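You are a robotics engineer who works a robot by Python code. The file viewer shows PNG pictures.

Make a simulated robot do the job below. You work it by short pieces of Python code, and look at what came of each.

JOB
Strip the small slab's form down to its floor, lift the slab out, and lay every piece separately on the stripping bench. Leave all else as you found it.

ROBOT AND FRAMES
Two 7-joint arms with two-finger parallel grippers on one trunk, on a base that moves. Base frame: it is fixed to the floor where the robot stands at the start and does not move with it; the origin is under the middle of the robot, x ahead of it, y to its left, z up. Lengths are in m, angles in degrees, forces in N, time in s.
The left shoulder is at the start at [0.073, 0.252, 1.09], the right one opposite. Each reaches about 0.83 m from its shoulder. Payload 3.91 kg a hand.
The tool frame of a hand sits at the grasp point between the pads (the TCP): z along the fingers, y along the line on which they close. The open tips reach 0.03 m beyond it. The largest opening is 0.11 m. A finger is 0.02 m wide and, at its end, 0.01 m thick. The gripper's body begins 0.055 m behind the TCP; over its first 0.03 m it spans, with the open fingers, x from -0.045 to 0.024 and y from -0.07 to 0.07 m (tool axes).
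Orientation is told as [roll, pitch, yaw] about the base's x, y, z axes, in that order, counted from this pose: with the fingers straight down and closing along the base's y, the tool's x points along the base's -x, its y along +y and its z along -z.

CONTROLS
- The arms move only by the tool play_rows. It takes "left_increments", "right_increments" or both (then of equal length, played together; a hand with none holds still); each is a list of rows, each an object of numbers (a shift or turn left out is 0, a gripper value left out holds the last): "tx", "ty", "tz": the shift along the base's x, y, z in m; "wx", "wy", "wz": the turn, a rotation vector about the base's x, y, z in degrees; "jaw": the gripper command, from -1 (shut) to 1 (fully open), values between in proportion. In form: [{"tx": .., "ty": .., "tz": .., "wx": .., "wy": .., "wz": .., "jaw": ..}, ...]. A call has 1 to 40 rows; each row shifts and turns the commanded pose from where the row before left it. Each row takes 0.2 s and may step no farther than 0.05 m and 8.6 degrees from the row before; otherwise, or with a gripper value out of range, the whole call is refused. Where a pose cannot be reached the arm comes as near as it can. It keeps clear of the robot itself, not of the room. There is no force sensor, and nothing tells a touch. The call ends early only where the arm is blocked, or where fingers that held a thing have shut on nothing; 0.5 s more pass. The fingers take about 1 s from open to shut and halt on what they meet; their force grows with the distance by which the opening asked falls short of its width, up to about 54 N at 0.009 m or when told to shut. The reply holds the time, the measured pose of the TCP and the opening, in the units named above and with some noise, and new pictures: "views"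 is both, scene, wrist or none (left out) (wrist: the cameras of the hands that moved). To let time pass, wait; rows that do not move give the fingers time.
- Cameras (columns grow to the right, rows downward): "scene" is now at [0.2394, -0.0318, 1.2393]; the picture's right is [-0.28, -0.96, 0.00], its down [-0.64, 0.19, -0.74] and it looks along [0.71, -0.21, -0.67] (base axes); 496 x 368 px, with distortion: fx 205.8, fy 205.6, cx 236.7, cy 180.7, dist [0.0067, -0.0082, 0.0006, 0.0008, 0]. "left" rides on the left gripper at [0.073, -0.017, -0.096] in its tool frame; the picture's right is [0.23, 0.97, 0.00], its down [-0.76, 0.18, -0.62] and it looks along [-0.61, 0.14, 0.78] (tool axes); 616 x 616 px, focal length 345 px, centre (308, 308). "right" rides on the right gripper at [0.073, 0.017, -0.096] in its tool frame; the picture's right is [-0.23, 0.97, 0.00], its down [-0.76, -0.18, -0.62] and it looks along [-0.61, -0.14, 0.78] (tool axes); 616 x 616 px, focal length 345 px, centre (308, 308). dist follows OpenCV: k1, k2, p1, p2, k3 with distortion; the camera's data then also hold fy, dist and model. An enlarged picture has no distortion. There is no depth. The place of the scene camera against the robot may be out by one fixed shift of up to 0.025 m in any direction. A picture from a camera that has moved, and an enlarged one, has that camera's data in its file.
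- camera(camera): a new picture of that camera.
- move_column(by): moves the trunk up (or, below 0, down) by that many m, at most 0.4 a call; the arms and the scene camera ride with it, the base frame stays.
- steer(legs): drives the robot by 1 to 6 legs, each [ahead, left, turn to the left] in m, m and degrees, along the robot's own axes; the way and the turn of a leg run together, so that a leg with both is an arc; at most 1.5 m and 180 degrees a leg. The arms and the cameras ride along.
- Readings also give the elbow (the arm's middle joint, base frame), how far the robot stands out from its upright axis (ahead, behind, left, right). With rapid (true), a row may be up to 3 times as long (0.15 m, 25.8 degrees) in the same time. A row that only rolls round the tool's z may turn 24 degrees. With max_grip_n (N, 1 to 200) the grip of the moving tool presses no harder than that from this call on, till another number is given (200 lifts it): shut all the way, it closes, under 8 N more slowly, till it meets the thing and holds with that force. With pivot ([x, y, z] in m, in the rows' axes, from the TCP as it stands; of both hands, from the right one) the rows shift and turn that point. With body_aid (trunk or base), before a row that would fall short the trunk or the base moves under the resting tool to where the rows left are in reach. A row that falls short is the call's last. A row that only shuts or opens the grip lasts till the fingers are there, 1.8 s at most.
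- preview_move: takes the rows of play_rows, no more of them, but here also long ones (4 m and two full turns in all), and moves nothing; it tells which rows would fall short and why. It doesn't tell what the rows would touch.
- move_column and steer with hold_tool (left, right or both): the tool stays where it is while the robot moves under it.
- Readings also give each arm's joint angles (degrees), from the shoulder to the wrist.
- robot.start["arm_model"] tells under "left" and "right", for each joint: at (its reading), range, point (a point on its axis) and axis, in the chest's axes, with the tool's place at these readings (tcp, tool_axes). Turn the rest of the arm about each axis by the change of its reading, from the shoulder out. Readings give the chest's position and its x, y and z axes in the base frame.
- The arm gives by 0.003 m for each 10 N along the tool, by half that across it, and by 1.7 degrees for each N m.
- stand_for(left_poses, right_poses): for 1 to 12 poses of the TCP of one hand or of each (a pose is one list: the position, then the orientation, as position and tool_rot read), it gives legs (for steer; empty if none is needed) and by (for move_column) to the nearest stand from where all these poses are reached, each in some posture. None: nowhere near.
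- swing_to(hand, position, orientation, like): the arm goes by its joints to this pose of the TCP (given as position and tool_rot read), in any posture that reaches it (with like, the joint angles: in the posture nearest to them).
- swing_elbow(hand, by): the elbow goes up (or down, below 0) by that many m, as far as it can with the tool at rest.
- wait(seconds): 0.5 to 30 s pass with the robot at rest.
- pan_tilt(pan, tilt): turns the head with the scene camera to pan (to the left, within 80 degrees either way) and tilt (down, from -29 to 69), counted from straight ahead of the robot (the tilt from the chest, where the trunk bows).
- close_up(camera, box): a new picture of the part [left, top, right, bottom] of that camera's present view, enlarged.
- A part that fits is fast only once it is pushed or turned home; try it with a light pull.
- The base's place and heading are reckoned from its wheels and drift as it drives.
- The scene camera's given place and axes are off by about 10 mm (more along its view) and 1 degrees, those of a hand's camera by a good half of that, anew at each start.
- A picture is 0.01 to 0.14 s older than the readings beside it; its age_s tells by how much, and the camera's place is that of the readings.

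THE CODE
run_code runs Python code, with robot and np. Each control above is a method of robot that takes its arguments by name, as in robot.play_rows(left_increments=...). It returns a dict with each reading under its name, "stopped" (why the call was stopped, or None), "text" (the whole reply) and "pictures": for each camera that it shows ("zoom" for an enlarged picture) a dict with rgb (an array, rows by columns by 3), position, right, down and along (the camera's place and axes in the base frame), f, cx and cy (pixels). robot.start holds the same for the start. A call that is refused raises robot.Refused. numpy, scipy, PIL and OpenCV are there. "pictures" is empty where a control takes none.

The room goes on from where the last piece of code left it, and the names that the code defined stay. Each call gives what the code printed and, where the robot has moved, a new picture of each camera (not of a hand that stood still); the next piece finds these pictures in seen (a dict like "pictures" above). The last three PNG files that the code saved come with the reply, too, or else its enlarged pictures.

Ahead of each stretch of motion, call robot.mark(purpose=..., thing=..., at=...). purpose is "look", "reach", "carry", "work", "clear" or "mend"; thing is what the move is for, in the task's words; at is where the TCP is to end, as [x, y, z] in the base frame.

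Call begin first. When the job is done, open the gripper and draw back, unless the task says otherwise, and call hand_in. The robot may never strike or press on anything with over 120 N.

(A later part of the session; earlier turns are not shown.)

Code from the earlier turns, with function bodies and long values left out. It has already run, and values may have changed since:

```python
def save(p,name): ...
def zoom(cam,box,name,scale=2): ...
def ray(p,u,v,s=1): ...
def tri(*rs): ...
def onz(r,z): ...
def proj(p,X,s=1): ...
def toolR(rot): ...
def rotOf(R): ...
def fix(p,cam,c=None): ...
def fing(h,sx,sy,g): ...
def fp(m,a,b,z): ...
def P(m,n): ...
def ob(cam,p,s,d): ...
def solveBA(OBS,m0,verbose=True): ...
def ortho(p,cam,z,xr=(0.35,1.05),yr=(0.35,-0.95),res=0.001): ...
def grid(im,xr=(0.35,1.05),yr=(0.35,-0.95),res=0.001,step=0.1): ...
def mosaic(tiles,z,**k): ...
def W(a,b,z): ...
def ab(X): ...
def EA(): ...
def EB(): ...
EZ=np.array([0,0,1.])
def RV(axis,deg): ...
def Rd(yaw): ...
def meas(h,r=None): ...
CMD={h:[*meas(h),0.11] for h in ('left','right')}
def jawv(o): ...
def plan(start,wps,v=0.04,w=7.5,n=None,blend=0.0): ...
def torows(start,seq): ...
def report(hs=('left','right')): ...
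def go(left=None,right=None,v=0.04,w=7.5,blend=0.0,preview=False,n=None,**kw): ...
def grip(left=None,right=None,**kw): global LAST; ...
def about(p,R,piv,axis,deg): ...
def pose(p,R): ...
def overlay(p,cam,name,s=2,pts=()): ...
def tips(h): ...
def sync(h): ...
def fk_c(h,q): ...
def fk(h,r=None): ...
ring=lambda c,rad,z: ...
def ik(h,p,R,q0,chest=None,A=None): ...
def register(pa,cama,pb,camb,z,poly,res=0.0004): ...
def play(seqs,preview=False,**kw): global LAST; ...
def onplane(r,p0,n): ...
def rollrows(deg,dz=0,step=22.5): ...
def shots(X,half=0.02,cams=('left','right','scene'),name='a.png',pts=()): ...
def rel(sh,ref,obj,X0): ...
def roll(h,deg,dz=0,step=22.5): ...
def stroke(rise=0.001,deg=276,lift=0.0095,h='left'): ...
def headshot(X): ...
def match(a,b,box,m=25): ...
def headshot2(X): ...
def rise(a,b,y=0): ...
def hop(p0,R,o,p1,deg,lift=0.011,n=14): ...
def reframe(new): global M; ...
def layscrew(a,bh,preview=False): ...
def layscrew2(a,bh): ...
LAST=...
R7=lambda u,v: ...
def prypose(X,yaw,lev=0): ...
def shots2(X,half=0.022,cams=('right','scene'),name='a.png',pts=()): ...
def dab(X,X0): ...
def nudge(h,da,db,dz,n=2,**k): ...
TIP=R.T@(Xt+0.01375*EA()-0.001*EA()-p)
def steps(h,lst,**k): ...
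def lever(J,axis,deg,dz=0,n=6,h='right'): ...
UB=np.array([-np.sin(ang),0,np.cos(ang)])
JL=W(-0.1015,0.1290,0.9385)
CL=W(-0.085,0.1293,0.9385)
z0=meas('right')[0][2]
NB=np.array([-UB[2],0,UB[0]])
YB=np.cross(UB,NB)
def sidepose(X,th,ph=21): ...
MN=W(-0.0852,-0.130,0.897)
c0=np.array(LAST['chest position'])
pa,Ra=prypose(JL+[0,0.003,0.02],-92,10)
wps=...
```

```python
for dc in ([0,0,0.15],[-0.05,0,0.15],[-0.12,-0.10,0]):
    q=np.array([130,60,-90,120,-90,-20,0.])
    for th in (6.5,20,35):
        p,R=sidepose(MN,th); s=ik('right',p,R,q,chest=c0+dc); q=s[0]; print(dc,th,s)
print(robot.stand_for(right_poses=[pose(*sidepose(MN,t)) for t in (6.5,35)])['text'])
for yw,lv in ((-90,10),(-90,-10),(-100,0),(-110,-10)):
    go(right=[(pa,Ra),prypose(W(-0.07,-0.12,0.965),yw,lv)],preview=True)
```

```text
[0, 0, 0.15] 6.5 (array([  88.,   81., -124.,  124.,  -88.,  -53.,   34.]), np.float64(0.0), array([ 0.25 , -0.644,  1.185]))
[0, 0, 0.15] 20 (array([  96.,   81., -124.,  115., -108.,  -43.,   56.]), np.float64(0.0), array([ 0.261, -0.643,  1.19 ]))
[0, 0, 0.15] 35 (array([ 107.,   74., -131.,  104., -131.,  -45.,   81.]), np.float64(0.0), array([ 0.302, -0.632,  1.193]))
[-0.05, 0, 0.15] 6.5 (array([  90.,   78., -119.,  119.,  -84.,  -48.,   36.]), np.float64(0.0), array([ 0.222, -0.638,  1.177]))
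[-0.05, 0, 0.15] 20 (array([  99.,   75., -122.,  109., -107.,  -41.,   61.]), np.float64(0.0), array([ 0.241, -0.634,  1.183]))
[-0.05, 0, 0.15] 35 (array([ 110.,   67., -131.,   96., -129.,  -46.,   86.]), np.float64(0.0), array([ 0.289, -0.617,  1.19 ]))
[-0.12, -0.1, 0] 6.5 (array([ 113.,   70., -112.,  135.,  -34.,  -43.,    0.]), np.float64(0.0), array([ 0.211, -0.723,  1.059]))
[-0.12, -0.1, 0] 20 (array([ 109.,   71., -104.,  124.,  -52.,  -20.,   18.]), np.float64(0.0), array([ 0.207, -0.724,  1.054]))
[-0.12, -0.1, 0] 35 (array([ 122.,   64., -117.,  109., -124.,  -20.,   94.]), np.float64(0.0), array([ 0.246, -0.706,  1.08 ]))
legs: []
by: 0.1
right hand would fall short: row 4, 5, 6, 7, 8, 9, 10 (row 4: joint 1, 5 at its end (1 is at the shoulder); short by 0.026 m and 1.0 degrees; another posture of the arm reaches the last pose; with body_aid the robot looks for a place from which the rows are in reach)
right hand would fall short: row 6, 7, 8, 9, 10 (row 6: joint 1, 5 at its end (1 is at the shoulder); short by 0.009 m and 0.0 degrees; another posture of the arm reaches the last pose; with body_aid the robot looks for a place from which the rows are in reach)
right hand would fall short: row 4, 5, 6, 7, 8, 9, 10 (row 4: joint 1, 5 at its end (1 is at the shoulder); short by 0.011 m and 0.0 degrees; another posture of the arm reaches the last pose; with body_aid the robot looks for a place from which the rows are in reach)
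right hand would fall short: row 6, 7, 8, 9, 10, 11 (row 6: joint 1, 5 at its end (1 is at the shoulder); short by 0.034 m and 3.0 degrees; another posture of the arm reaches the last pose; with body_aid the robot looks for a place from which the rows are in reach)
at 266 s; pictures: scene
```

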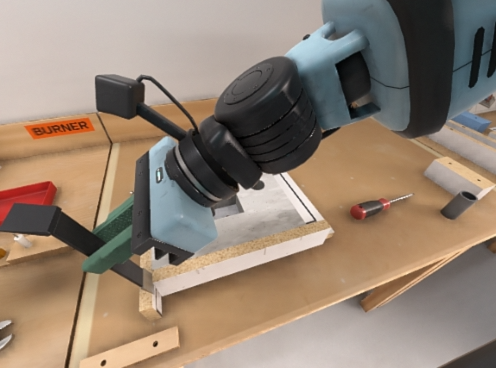

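```python
robot.mark(purpose='carry',thing='pry bar',at=sidepose(MN,6.5)[0].tolist())
go(right=[prypose(JL+[0.005,0.004,0.016],-105,10)],n=3)
LAST=robot.move_column(by=0.13); sync('left'); sync('right'); report(); print(LAST['chest axes'],LAST['head pan, tilt'])
def qpath(h,seq):
    q=np.array(LAST[h+'_joint angles'])
    for s in seq[::2]:
        o=ik(h,s[0],s[1],q); q=o[0]; print(ab(s[0]+s[1]@TIP),o)
wps=[sidepose(MN+[0.015,-0.025,0.075],12,35),sidepose(MN+[0.008,-0.018,0.03],6.5),sidepose(MN+[0.008,-0.018,0],6.5)]
go(right=wps+[sidepose(MN,6.5),sidepose(MN,35)],preview=True)
qpath('right',plan(CMD['right'],wps))
```

```text
t 266.9 stopped: None chest [0.1786, -0.0671, 1.0986]
right ab [-0.0997  0.125   1.0801] rot [0.5, 60.8, -102.1] open 0.0233 err mm(a,b,z) [-1.2  0.1 -0.6] deg [-0.83 -0.07 -0.16] q [167.0, 26.4, -118.3, 132.4, -140.1, 9.1, 85.5] elb [0.4211, -0.4424, 1.3025]
t 269.0 stopped: None chest [0.134, -0.0672, 1.2334]
left ab [-0.0185  0.334   1.1473] rot [0.2, -0.1, -37.4] open 0.0419 err mm(a,b,z) [0. 0. 0.] deg [0. 0. 0.] q [95.5, 50.0, -58.4, 107.8, -88.4, 115.0, -161.0] elb [0.386, 0.4218, 1.2078]
right ab [-0.0967  0.1241  1.2093] rot [-0.1, 61.0, -102.5] open 0.0233 err mm(a,b,z) [0. 0. 0.] deg [0. 0. 0.] q [106.0, 31.8, -77.3, 124.9, -103.1, 42.3, 24.6] elb [0.4506, -0.4697, 1.2385]
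[[0.9671, 0.0013, -0.2544], [-0.0014, 1.0, 0.0], [0.2544, 0.0004, 0.9671]] [-16.0, 42.1]
every row is in reach
[-0.0962  0.1229  1.0783] (array([ 105.,   34.,  -77.,  127., -105.,   42.,   27.]), np.float64(0.0), array([ 0.446, -0.481,  1.234]))
[-0.1008  0.0843  1.0561] (array([  95.,   45.,  -75.,  134., -115.,   38.,   37.]), np.float64(0.0), array([ 0.406, -0.535,  1.195]))
[-0.1028  0.0384  1.0325] (array([  83.,   59.,  -70.,  140., -126.,   31.,   48.]), np.float64(0.0), array([ 0.34 , -0.589,  1.164]))
[-0.1007 -0.0079  1.0118] (array([  66.,   71.,  -63.,  142., -139.,   21.,   62.]), np.float64(0.0), array([ 0.268, -0.625,  1.156]))
[-0.0944 -0.0559  0.9936] (array([  33.,   78.,  -37.,  141., -158.,   13.,   84.]), np.float64(0.0), array([ 0.203, -0.641,  1.155]))
[-0.0842 -0.1065  0.9771] (array([ -10.,   74.,    2.,  137., -157.,    8.,   87.]), np.float64(0.0), array([ 0.143, -0.639,  1.131]))
[-0.0705 -0.1607  0.9615] (array([ -24.,   68.,   15.,  132., -154.,    5.,   90.]), np.float64(0.0), array([ 0.102, -0.63 ,  1.117]))
[-0.0768 -0.1539  0.9187] (array([ -21.,   55.,    5.,  125., -154.,   -3.,   89.]), np.float64(0.0), array([ 0.07 , -0.594,  1.058]))
[-0.0775 -0.1532  0.8842] (array([ -18.,   53.,   -1.,  119., -155.,   -7.,   88.]), np.float64(0.0), array([ 0.071, -0.584,  1.042]))
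at 269 s; pictures: scene, right, left
```

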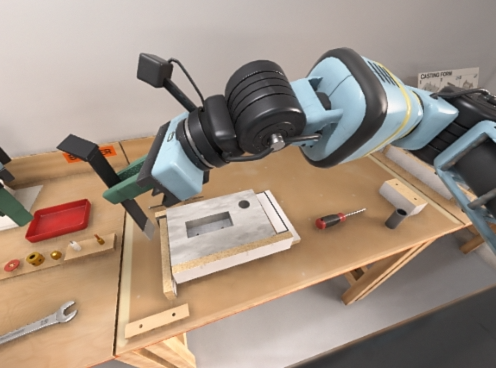

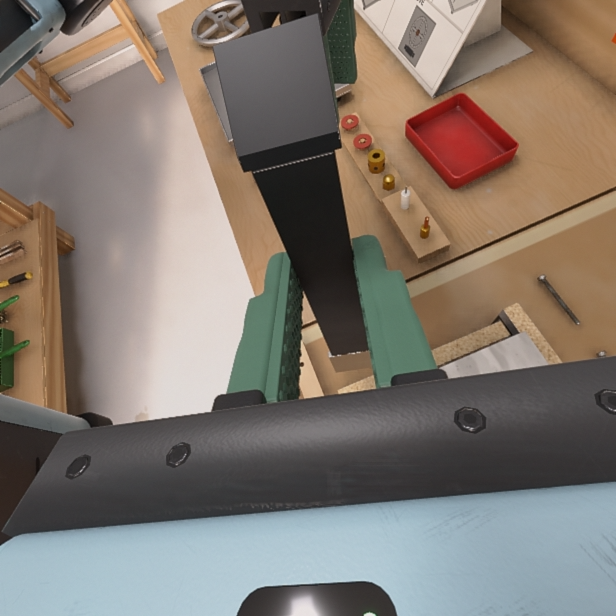

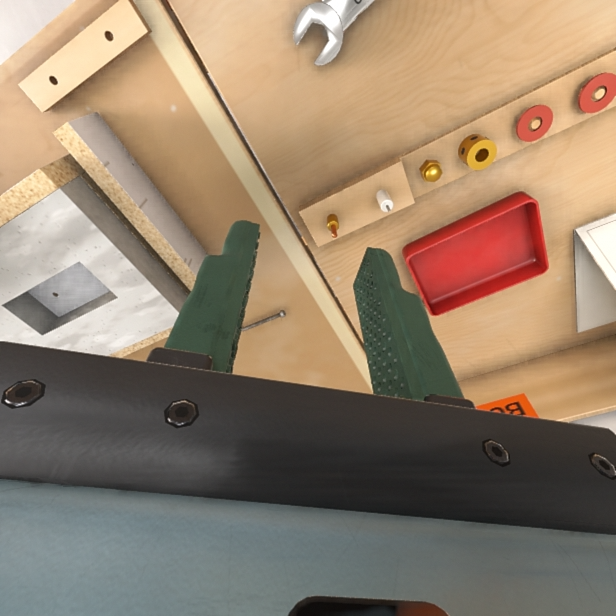

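```python
go(right=[wps[0],sidepose(MN+[0.009,-0.016,0.012],6.5)],blend=0.6)
p,R=meas('right'); tp=p+R@TIP; up=R[:,1]*np.sign(R[2,1])
print(ab(tp+0.01375*up),ab(tp-0.01375*up))
sc=robot.close_up(camera='scene',box=[240,180,390,300])['pictures']['zoom']; overlay(sc,'scene','a.png',pts=[tp+0.01375*up,tp-0.01375*up])
overlay(robot.camera(camera='right')['pictures']['right'],'right','b.png',pts=[tp+0.01375*up,tp-0.01375*up,MN])
```

```text
t 273.2 stopped: None chest [0.1343, -0.0678, 1.2331]
right ab [-0.0949 -0.2671  0.9407] rot [-83.1, 20.0, 118.6] open 0.0233 err mm(a,b,z) [-1.7  1.5  0.5] deg [-0.1  -0.06 -0.13] q [-18.8, 53.8, 0.4, 121.7, -143.7, -5.6, 77.2] elb [0.0708, -0.5882, 1.0479]
[-0.0783 -0.145   0.9093] [-0.0772 -0.1548  0.8837]
at 273 s; pictures: scene, right, a.png, b.png
```

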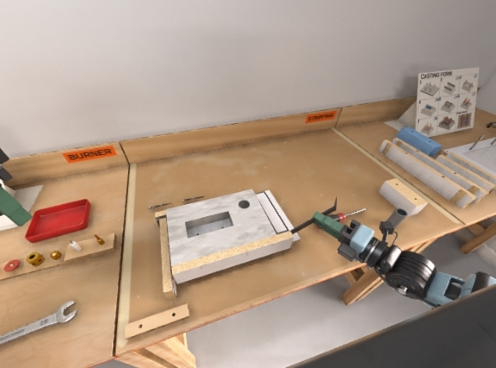

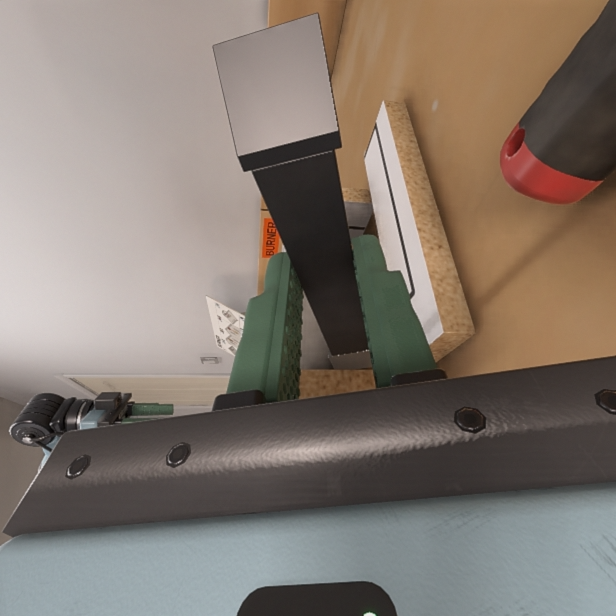

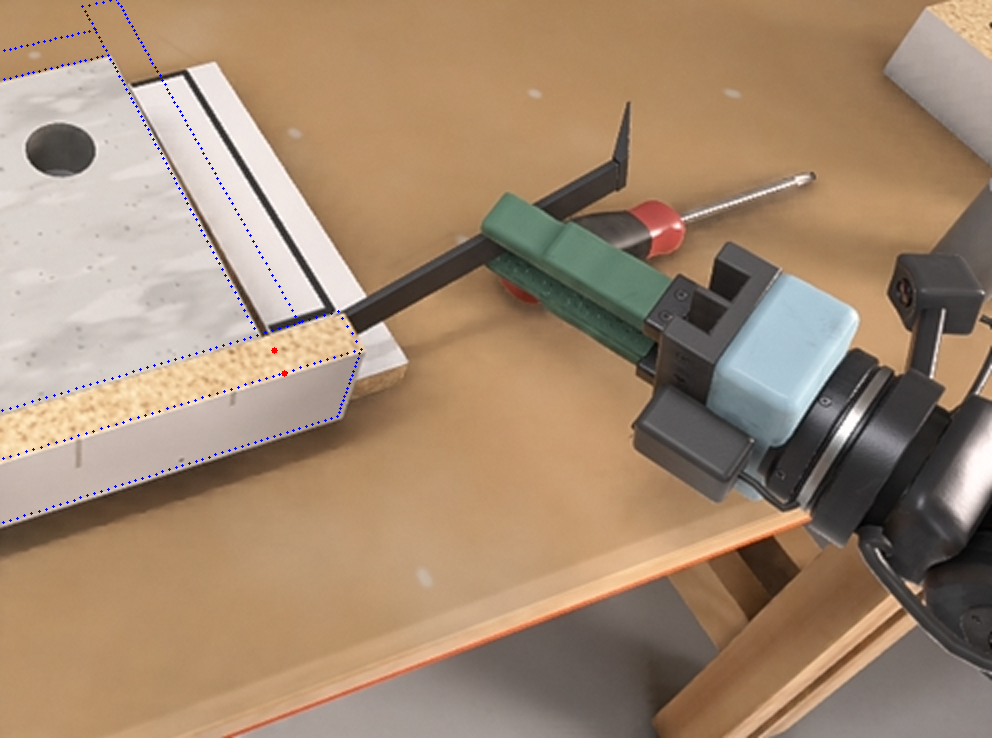

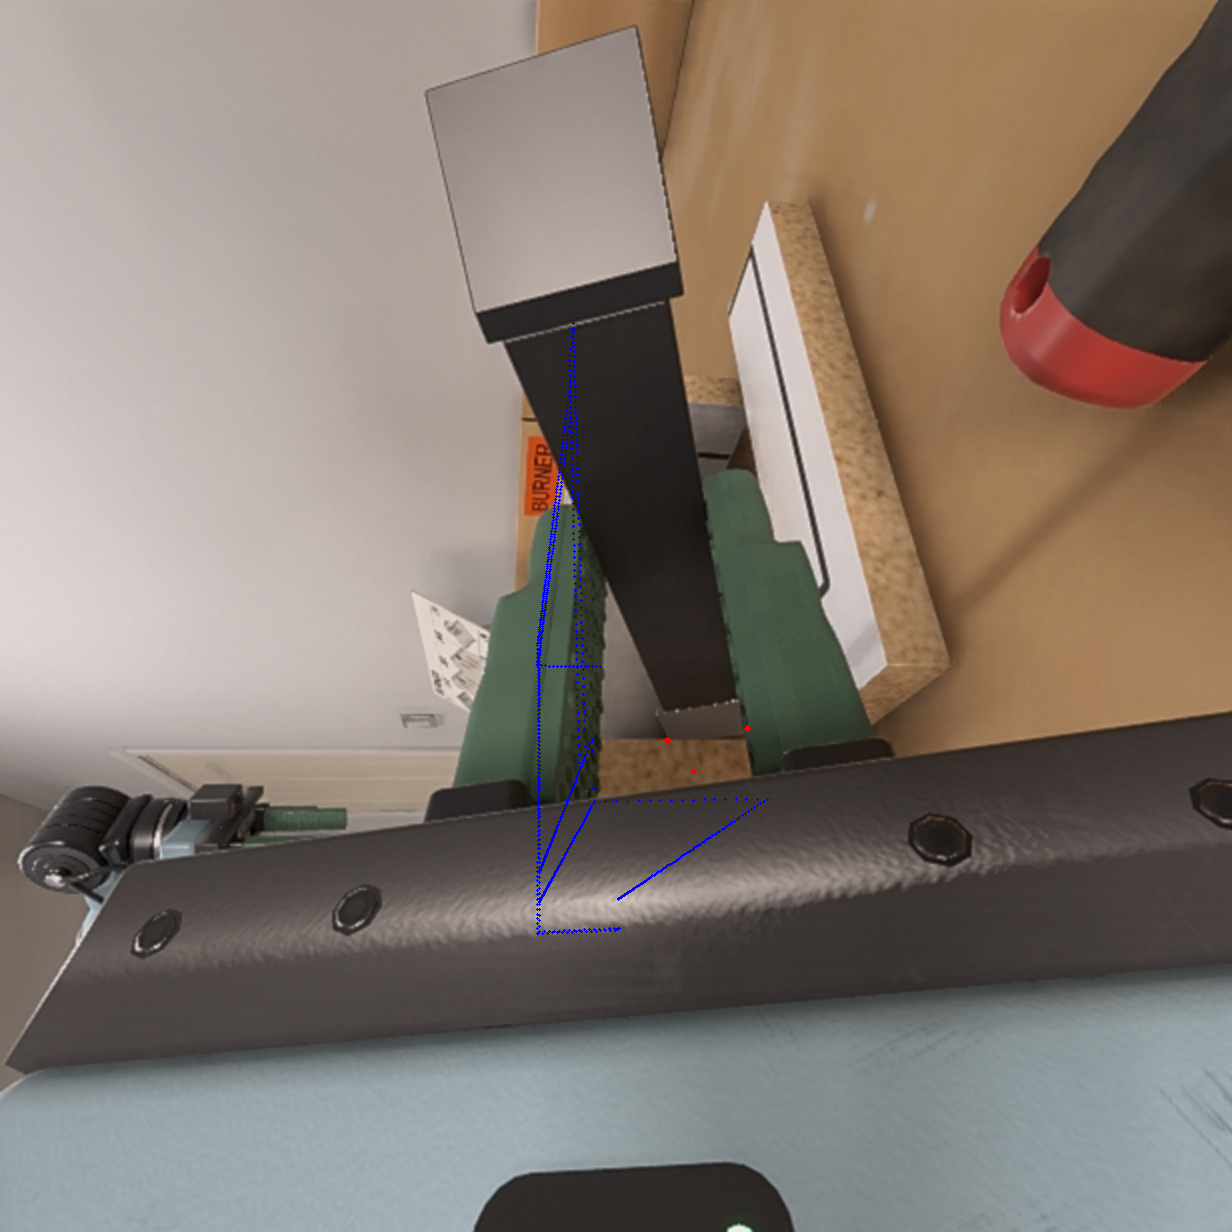

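```python
def tipinfo():
    p,R=meas('right'); tp=p+R@TIP; up=R[:,1]*np.sign(R[2,1]); print('corner',ab(tp+0.01375*up)); return tp+0.01375*up
robot.mark(purpose='work',thing='near side board of the form',at=sidepose(MN,6.5)[0].tolist())
go(right=[sidepose(W(-0.086,-0.141,0.897),6.5),sidepose(W(-0.086,-0.1335,0.897),6.5)],n=5)
tipinfo()
za_=zoom('right',[290,320,400,400],'a.png',1.2)
steps('right',[(0,2,0),(0,4,-0.3),(0,6.5,-0.8),(0,9,-1.4)])
cN=tipinfo()
zb_=zoom('right',[290,320,400,400],'b.png',1.2)
```

```text
t 274.6 stopped: None chest [0.133, -0.0682, 1.2326]
right ab [-0.1033 -0.2561  0.9282] rot [-83.3, 20.0, 117.7] open 0.0233 err mm(a,b,z) [-1.1 -0.4  0. ] deg [-0.01 -0.23 -0.96] q [-18.7, 50.4, -1.9, 121.6, -138.4, -5.7, 67.9] elb [0.0626, -0.5761, 1.0351]
corner [-0.0849 -0.1342  0.897 ]
t 275.6 stopped: None chest [0.1318, -0.0693, 1.234]
right ab [-0.1037 -0.2538  0.9279] rot [-83.2, 20.3, 117.5] open 0.0233 err mm(a,b,z) [-1.4 -7.1  1.1] deg [-0.32 -0.29 -1.19] q [-18.6, 49.3, -1.6, 122.1, -138.6, -4.5, 67.0] elb [0.0585, -0.5733, 1.0311]
corner [-0.0848 -0.1321  0.8961]
at 276 s; pictures: scene, right, a.png, b.png
```

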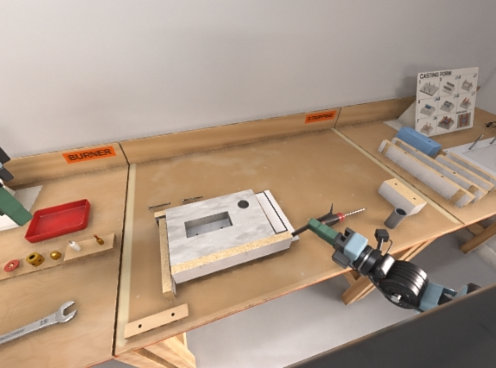

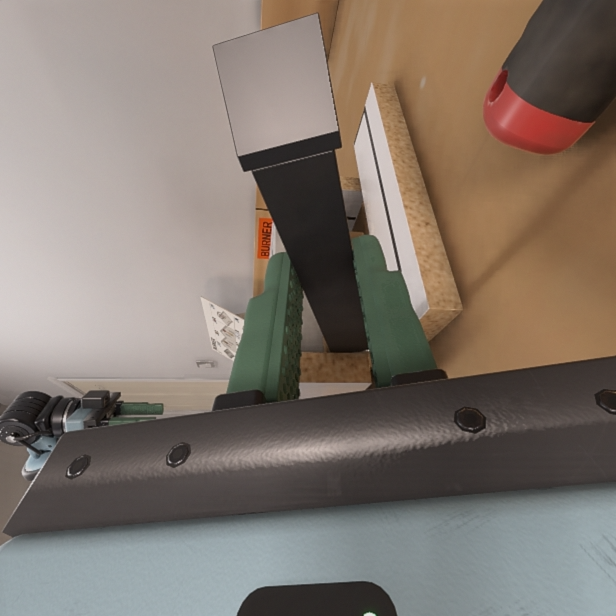

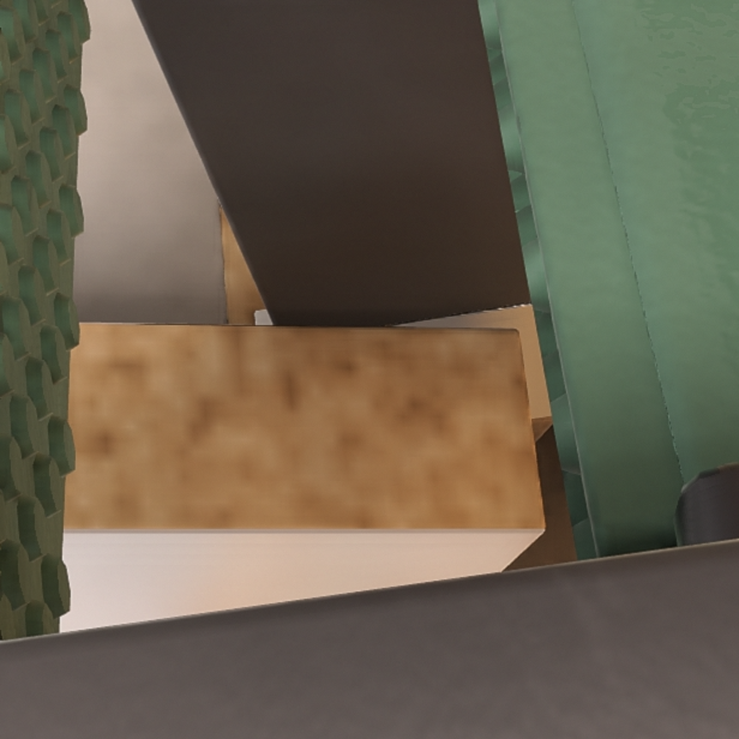

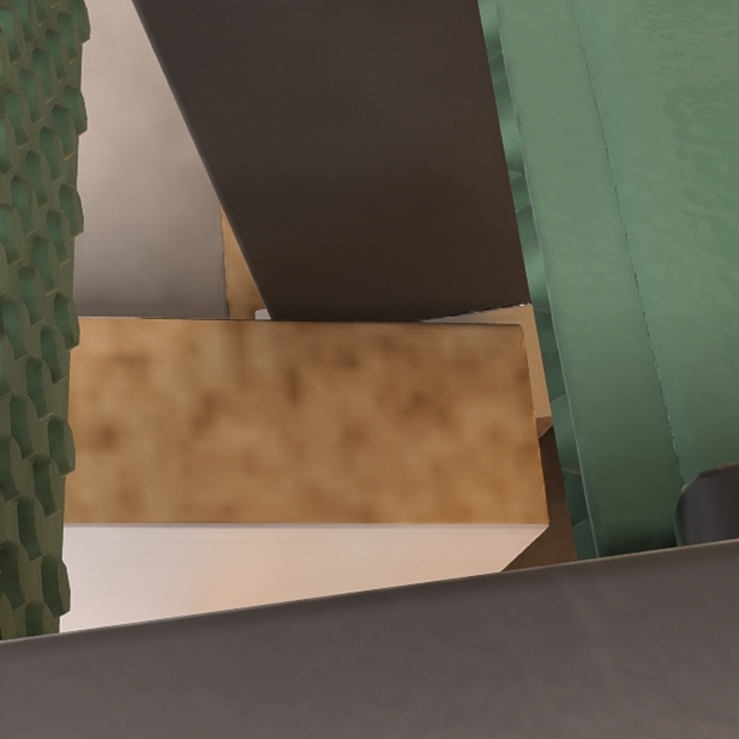

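```python
pv=cN+0.002*EB()
lever(pv,EZ,18,dz=0.001,n=7)
tipinfo()
zb_=zoom('right',[290,320,400,400],'b.png',1.5)
z=zoom('scene',[240,180,390,300],'a.png')
```

```text
t 277.4 stopped: None chest [0.1325, -0.0682, 1.2341]
right ab [-0.0638 -0.2517  0.928 ] rot [-82.7, 20.2, 136.3] open 0.0233 err mm(a,b,z) [-0.3 -6.   1.6] deg [-0.49  0.02 -0.56] q [15.0, 72.8, -39.5, 108.4, -149.0, -24.0, 92.9] elb [0.1742, -0.6325, 1.1136]
corner [-0.0849 -0.1305  0.8958]
at 277 s; pictures: scene, right, b.png, a.png
```

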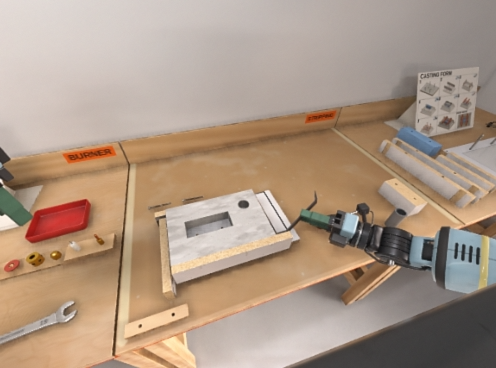

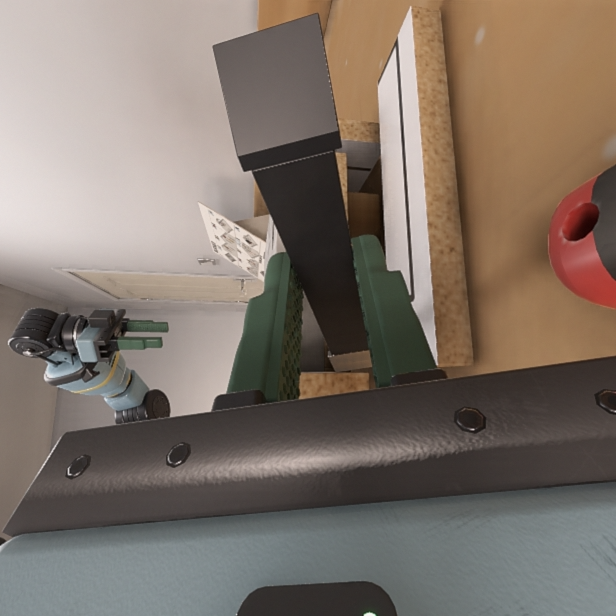

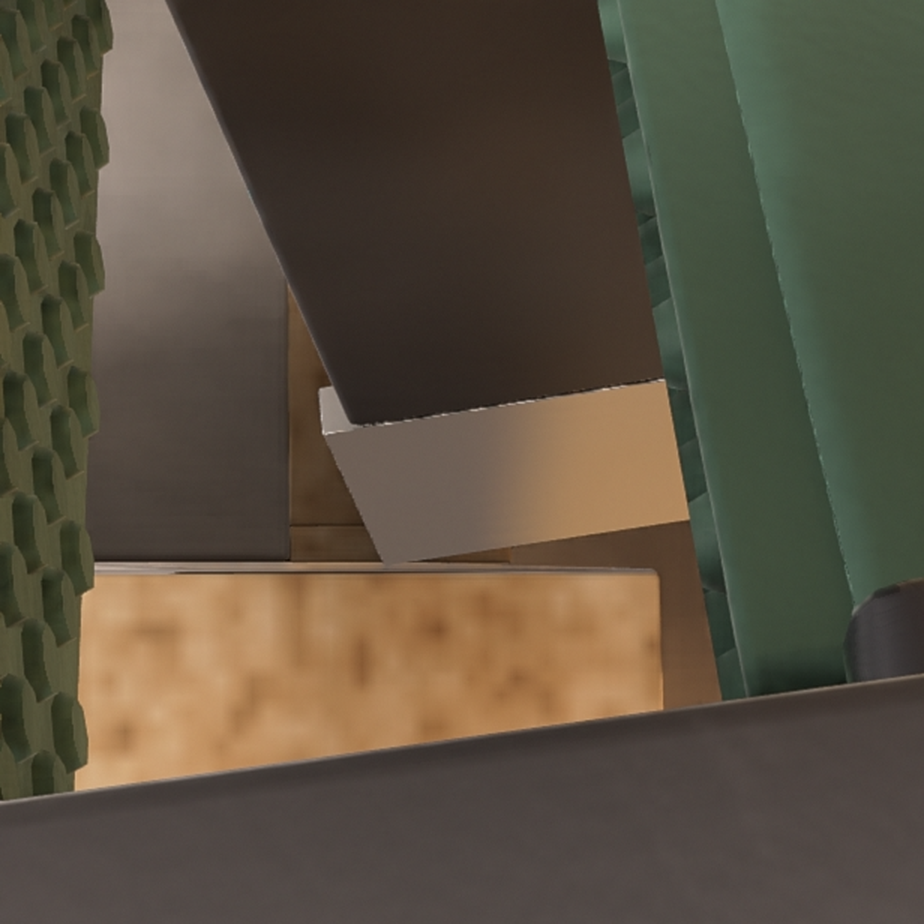

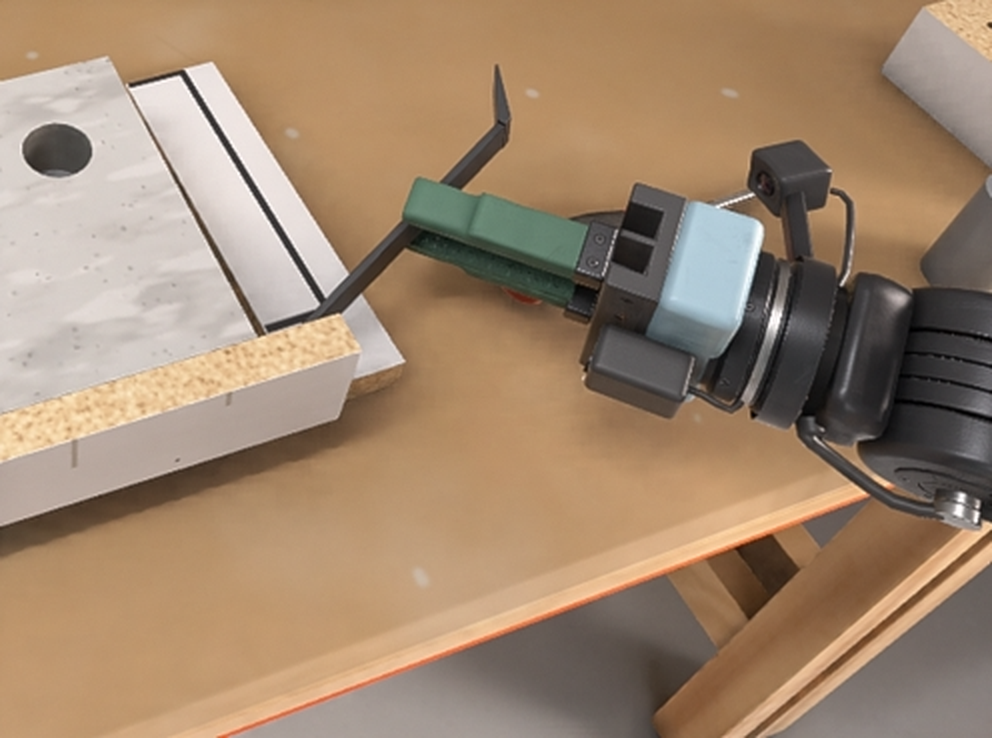

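```python
zb_=zoom('right',[315,350,355,390],'b.png',1.5)
print(zb_['f'])
z=zoom('right',[320,100,420,260],'a.png',1.5)
z=zoom('left',[30,120,130,220],'c.png',1.5)
```

```text
5319.4
at 277 s; pictures: b.png, a.png, c.png
```

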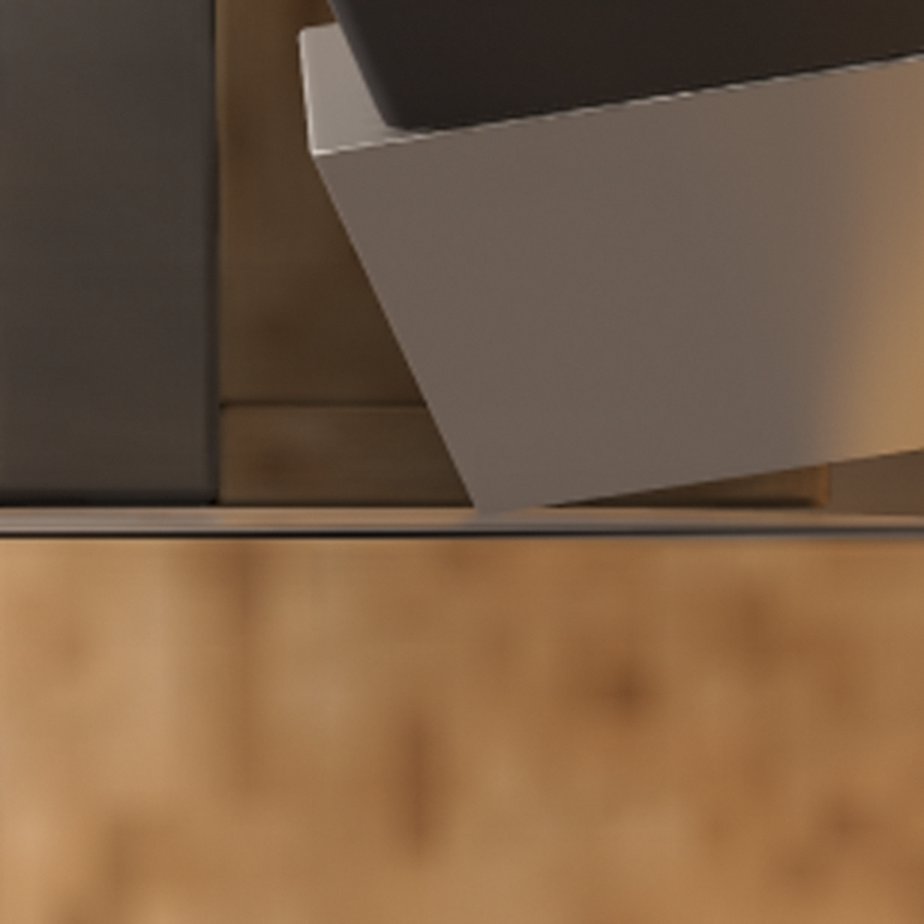

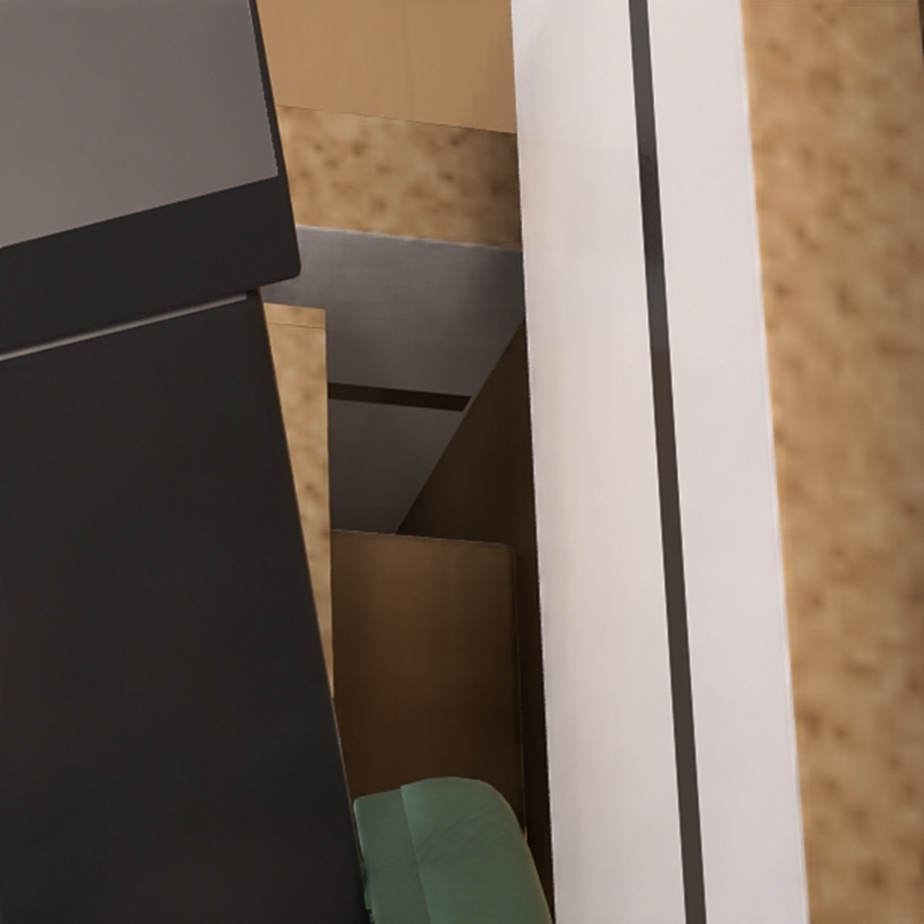

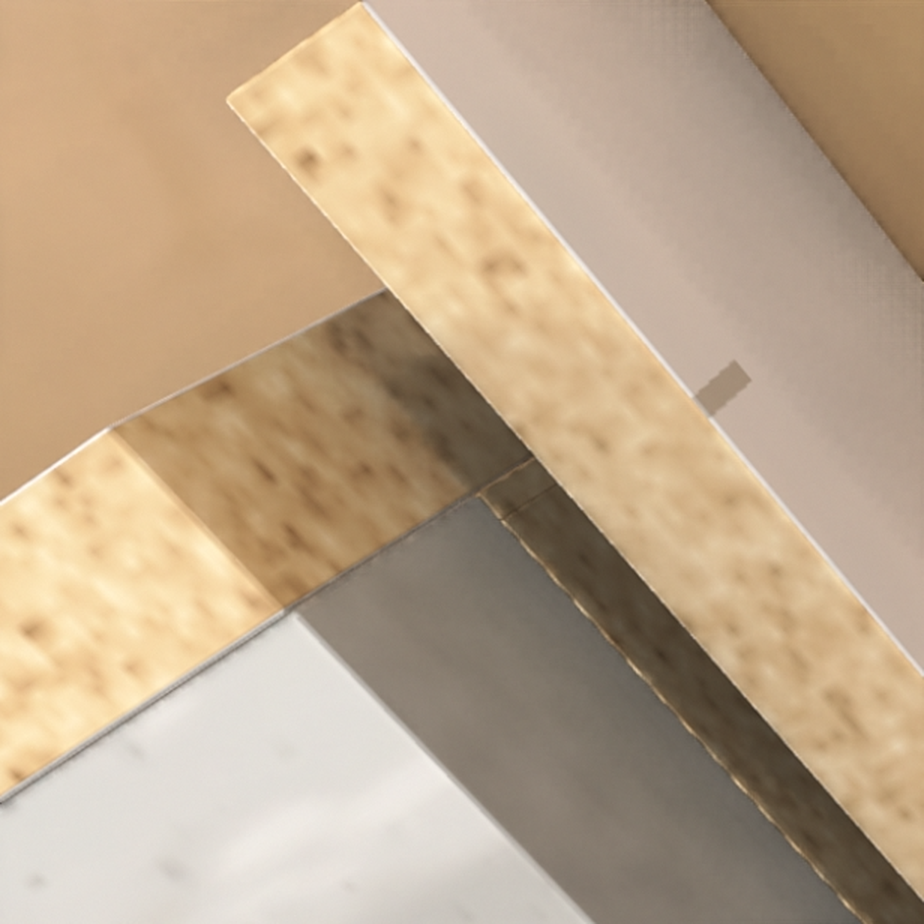

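```python
pw=sidepose(W(-0.06,-0.17,0.975),30,21)
robot.mark(purpose='clear',thing='pry bar',at=pw[0].tolist())
go(right=[sidepose(W(-0.078,-0.142,0.90),25),pw],blend=0.3,n=6)
z=zoom('right',[330,0,616,380],'a.png',2)
```

```text
t 278.9 stopped: None chest [0.1328, -0.0667, 1.2346]
right ab [-0.0281 -0.2879  1.0058] rot [-82.8, 20.0, 141.9] open 0.0233 err mm(a,b,z) [-1.9  0.7 -0.4] deg [-0.29  0.07 -0.43] q [37.1, 81.1, -51.5, 105.2, -163.7, -29.9, 119.7] elb [0.1969, -0.6435, 1.1651]
at 279 s; pictures: scene, right, a.png
```

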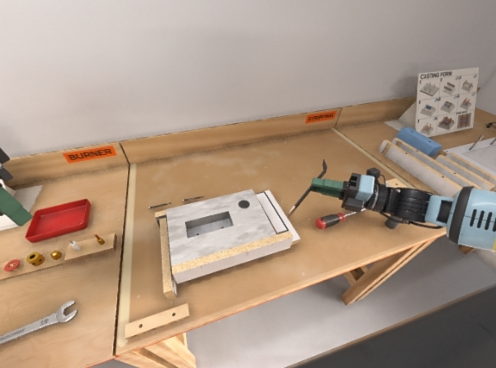

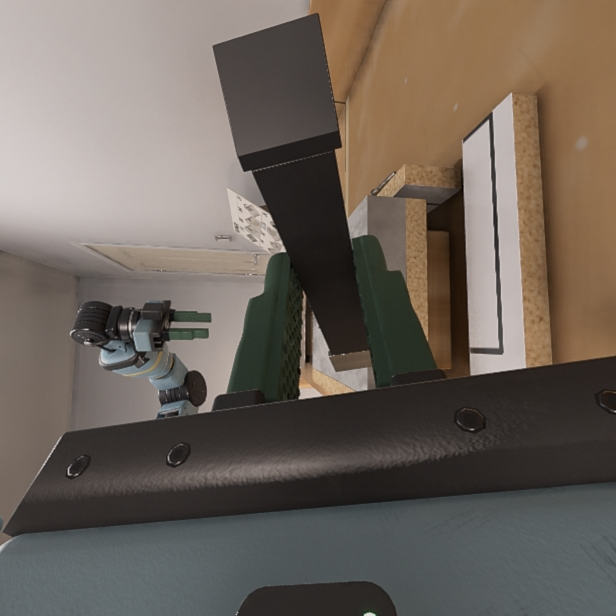

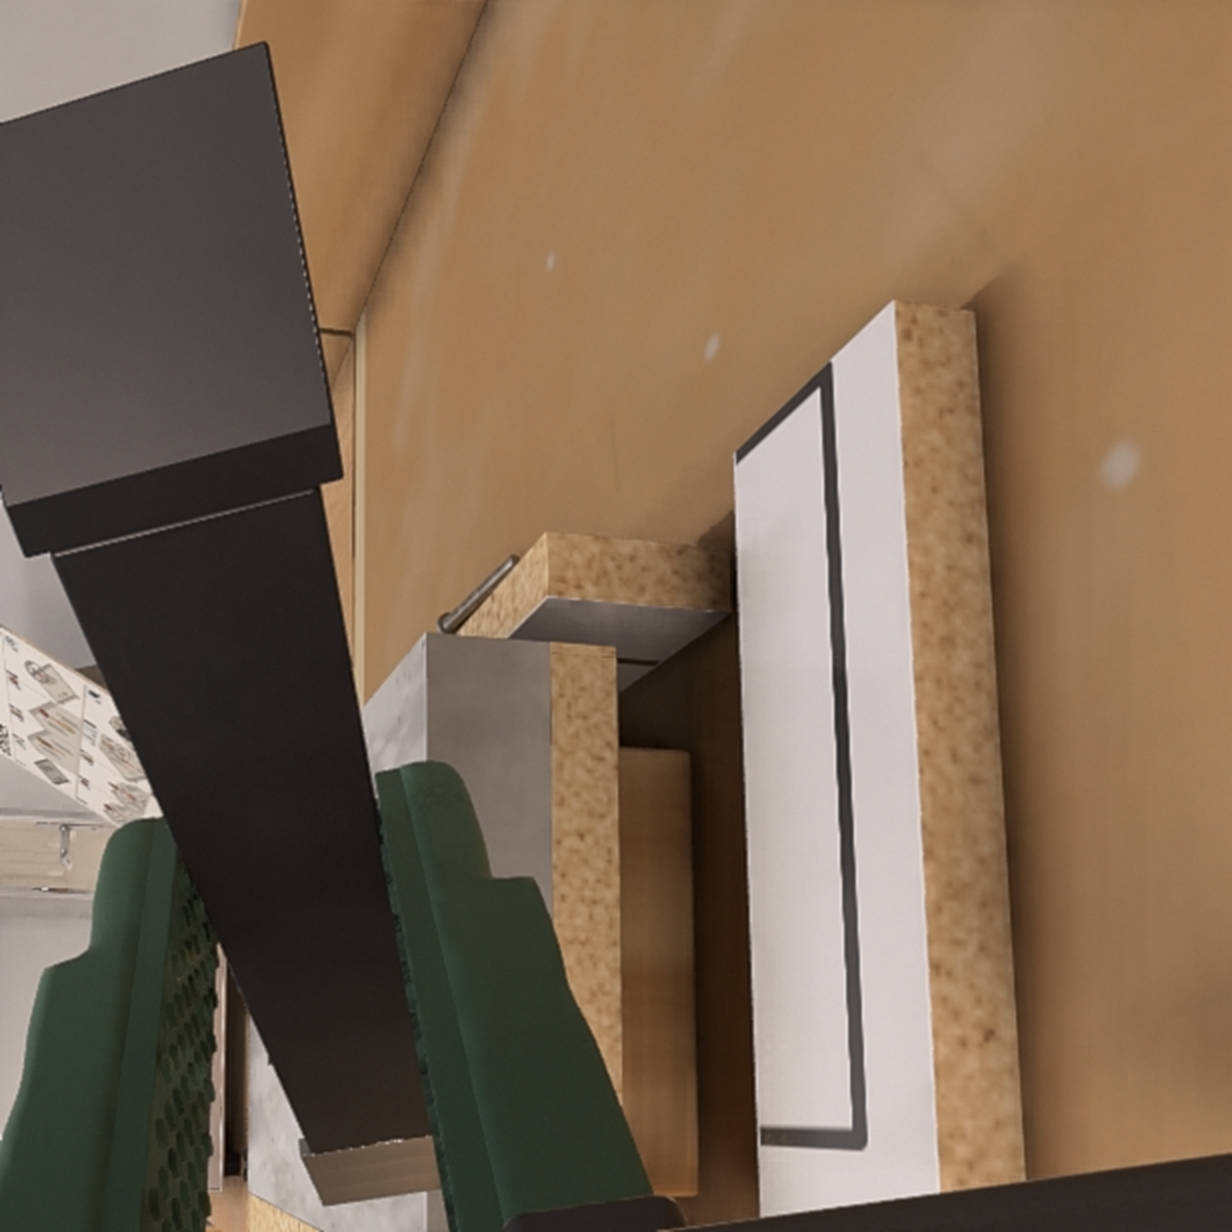

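```python
report()
r=robot.camera(camera='scene')
from PIL import Image
Image.fromarray(r['pictures']['scene']['rgb']).resize((1488,1104),Image.BICUBIC).save('s.png')
r=robot.camera(camera='right')
Image.fromarray(r['pictures']['right']['rgb']).resize((1232,1232),Image.BICUBIC).save('r.png')
r=robot.camera(camera='left')
Image.fromarray(r['pictures']['left']['rgb']).resize((1232,1232),Image.BICUBIC).save('l.png')
```

```text
t 278.9 stopped: None chest [0.1328, -0.0667, 1.2346]
left ab [-0.0195  0.3347  1.1506] rot [0.1, -0.2, -37.5] open 0.0419 err mm(a,b,z) [-1.   0.7  3.3] deg [-0.14 -0.02 -0.1 ] q [95.7, 50.1, -58.3, 107.9, -88.3, 115.1, -160.9] elb [0.3847, 0.4226, 1.2085]
right ab [-0.0281 -0.2879  1.0058] rot [-82.8, 20.0, 141.9] open 0.0233 err mm(a,b,z) [-1.9  0.7 -0.4] deg [-0.29  0.07 -0.43] q [37.1, 81.1, -51.5, 105.2, -163.7, -29.9, 119.7] elb [0.1969, -0.6435, 1.1651]
at 279 s; pictures: s.png, r.png, l.png
```

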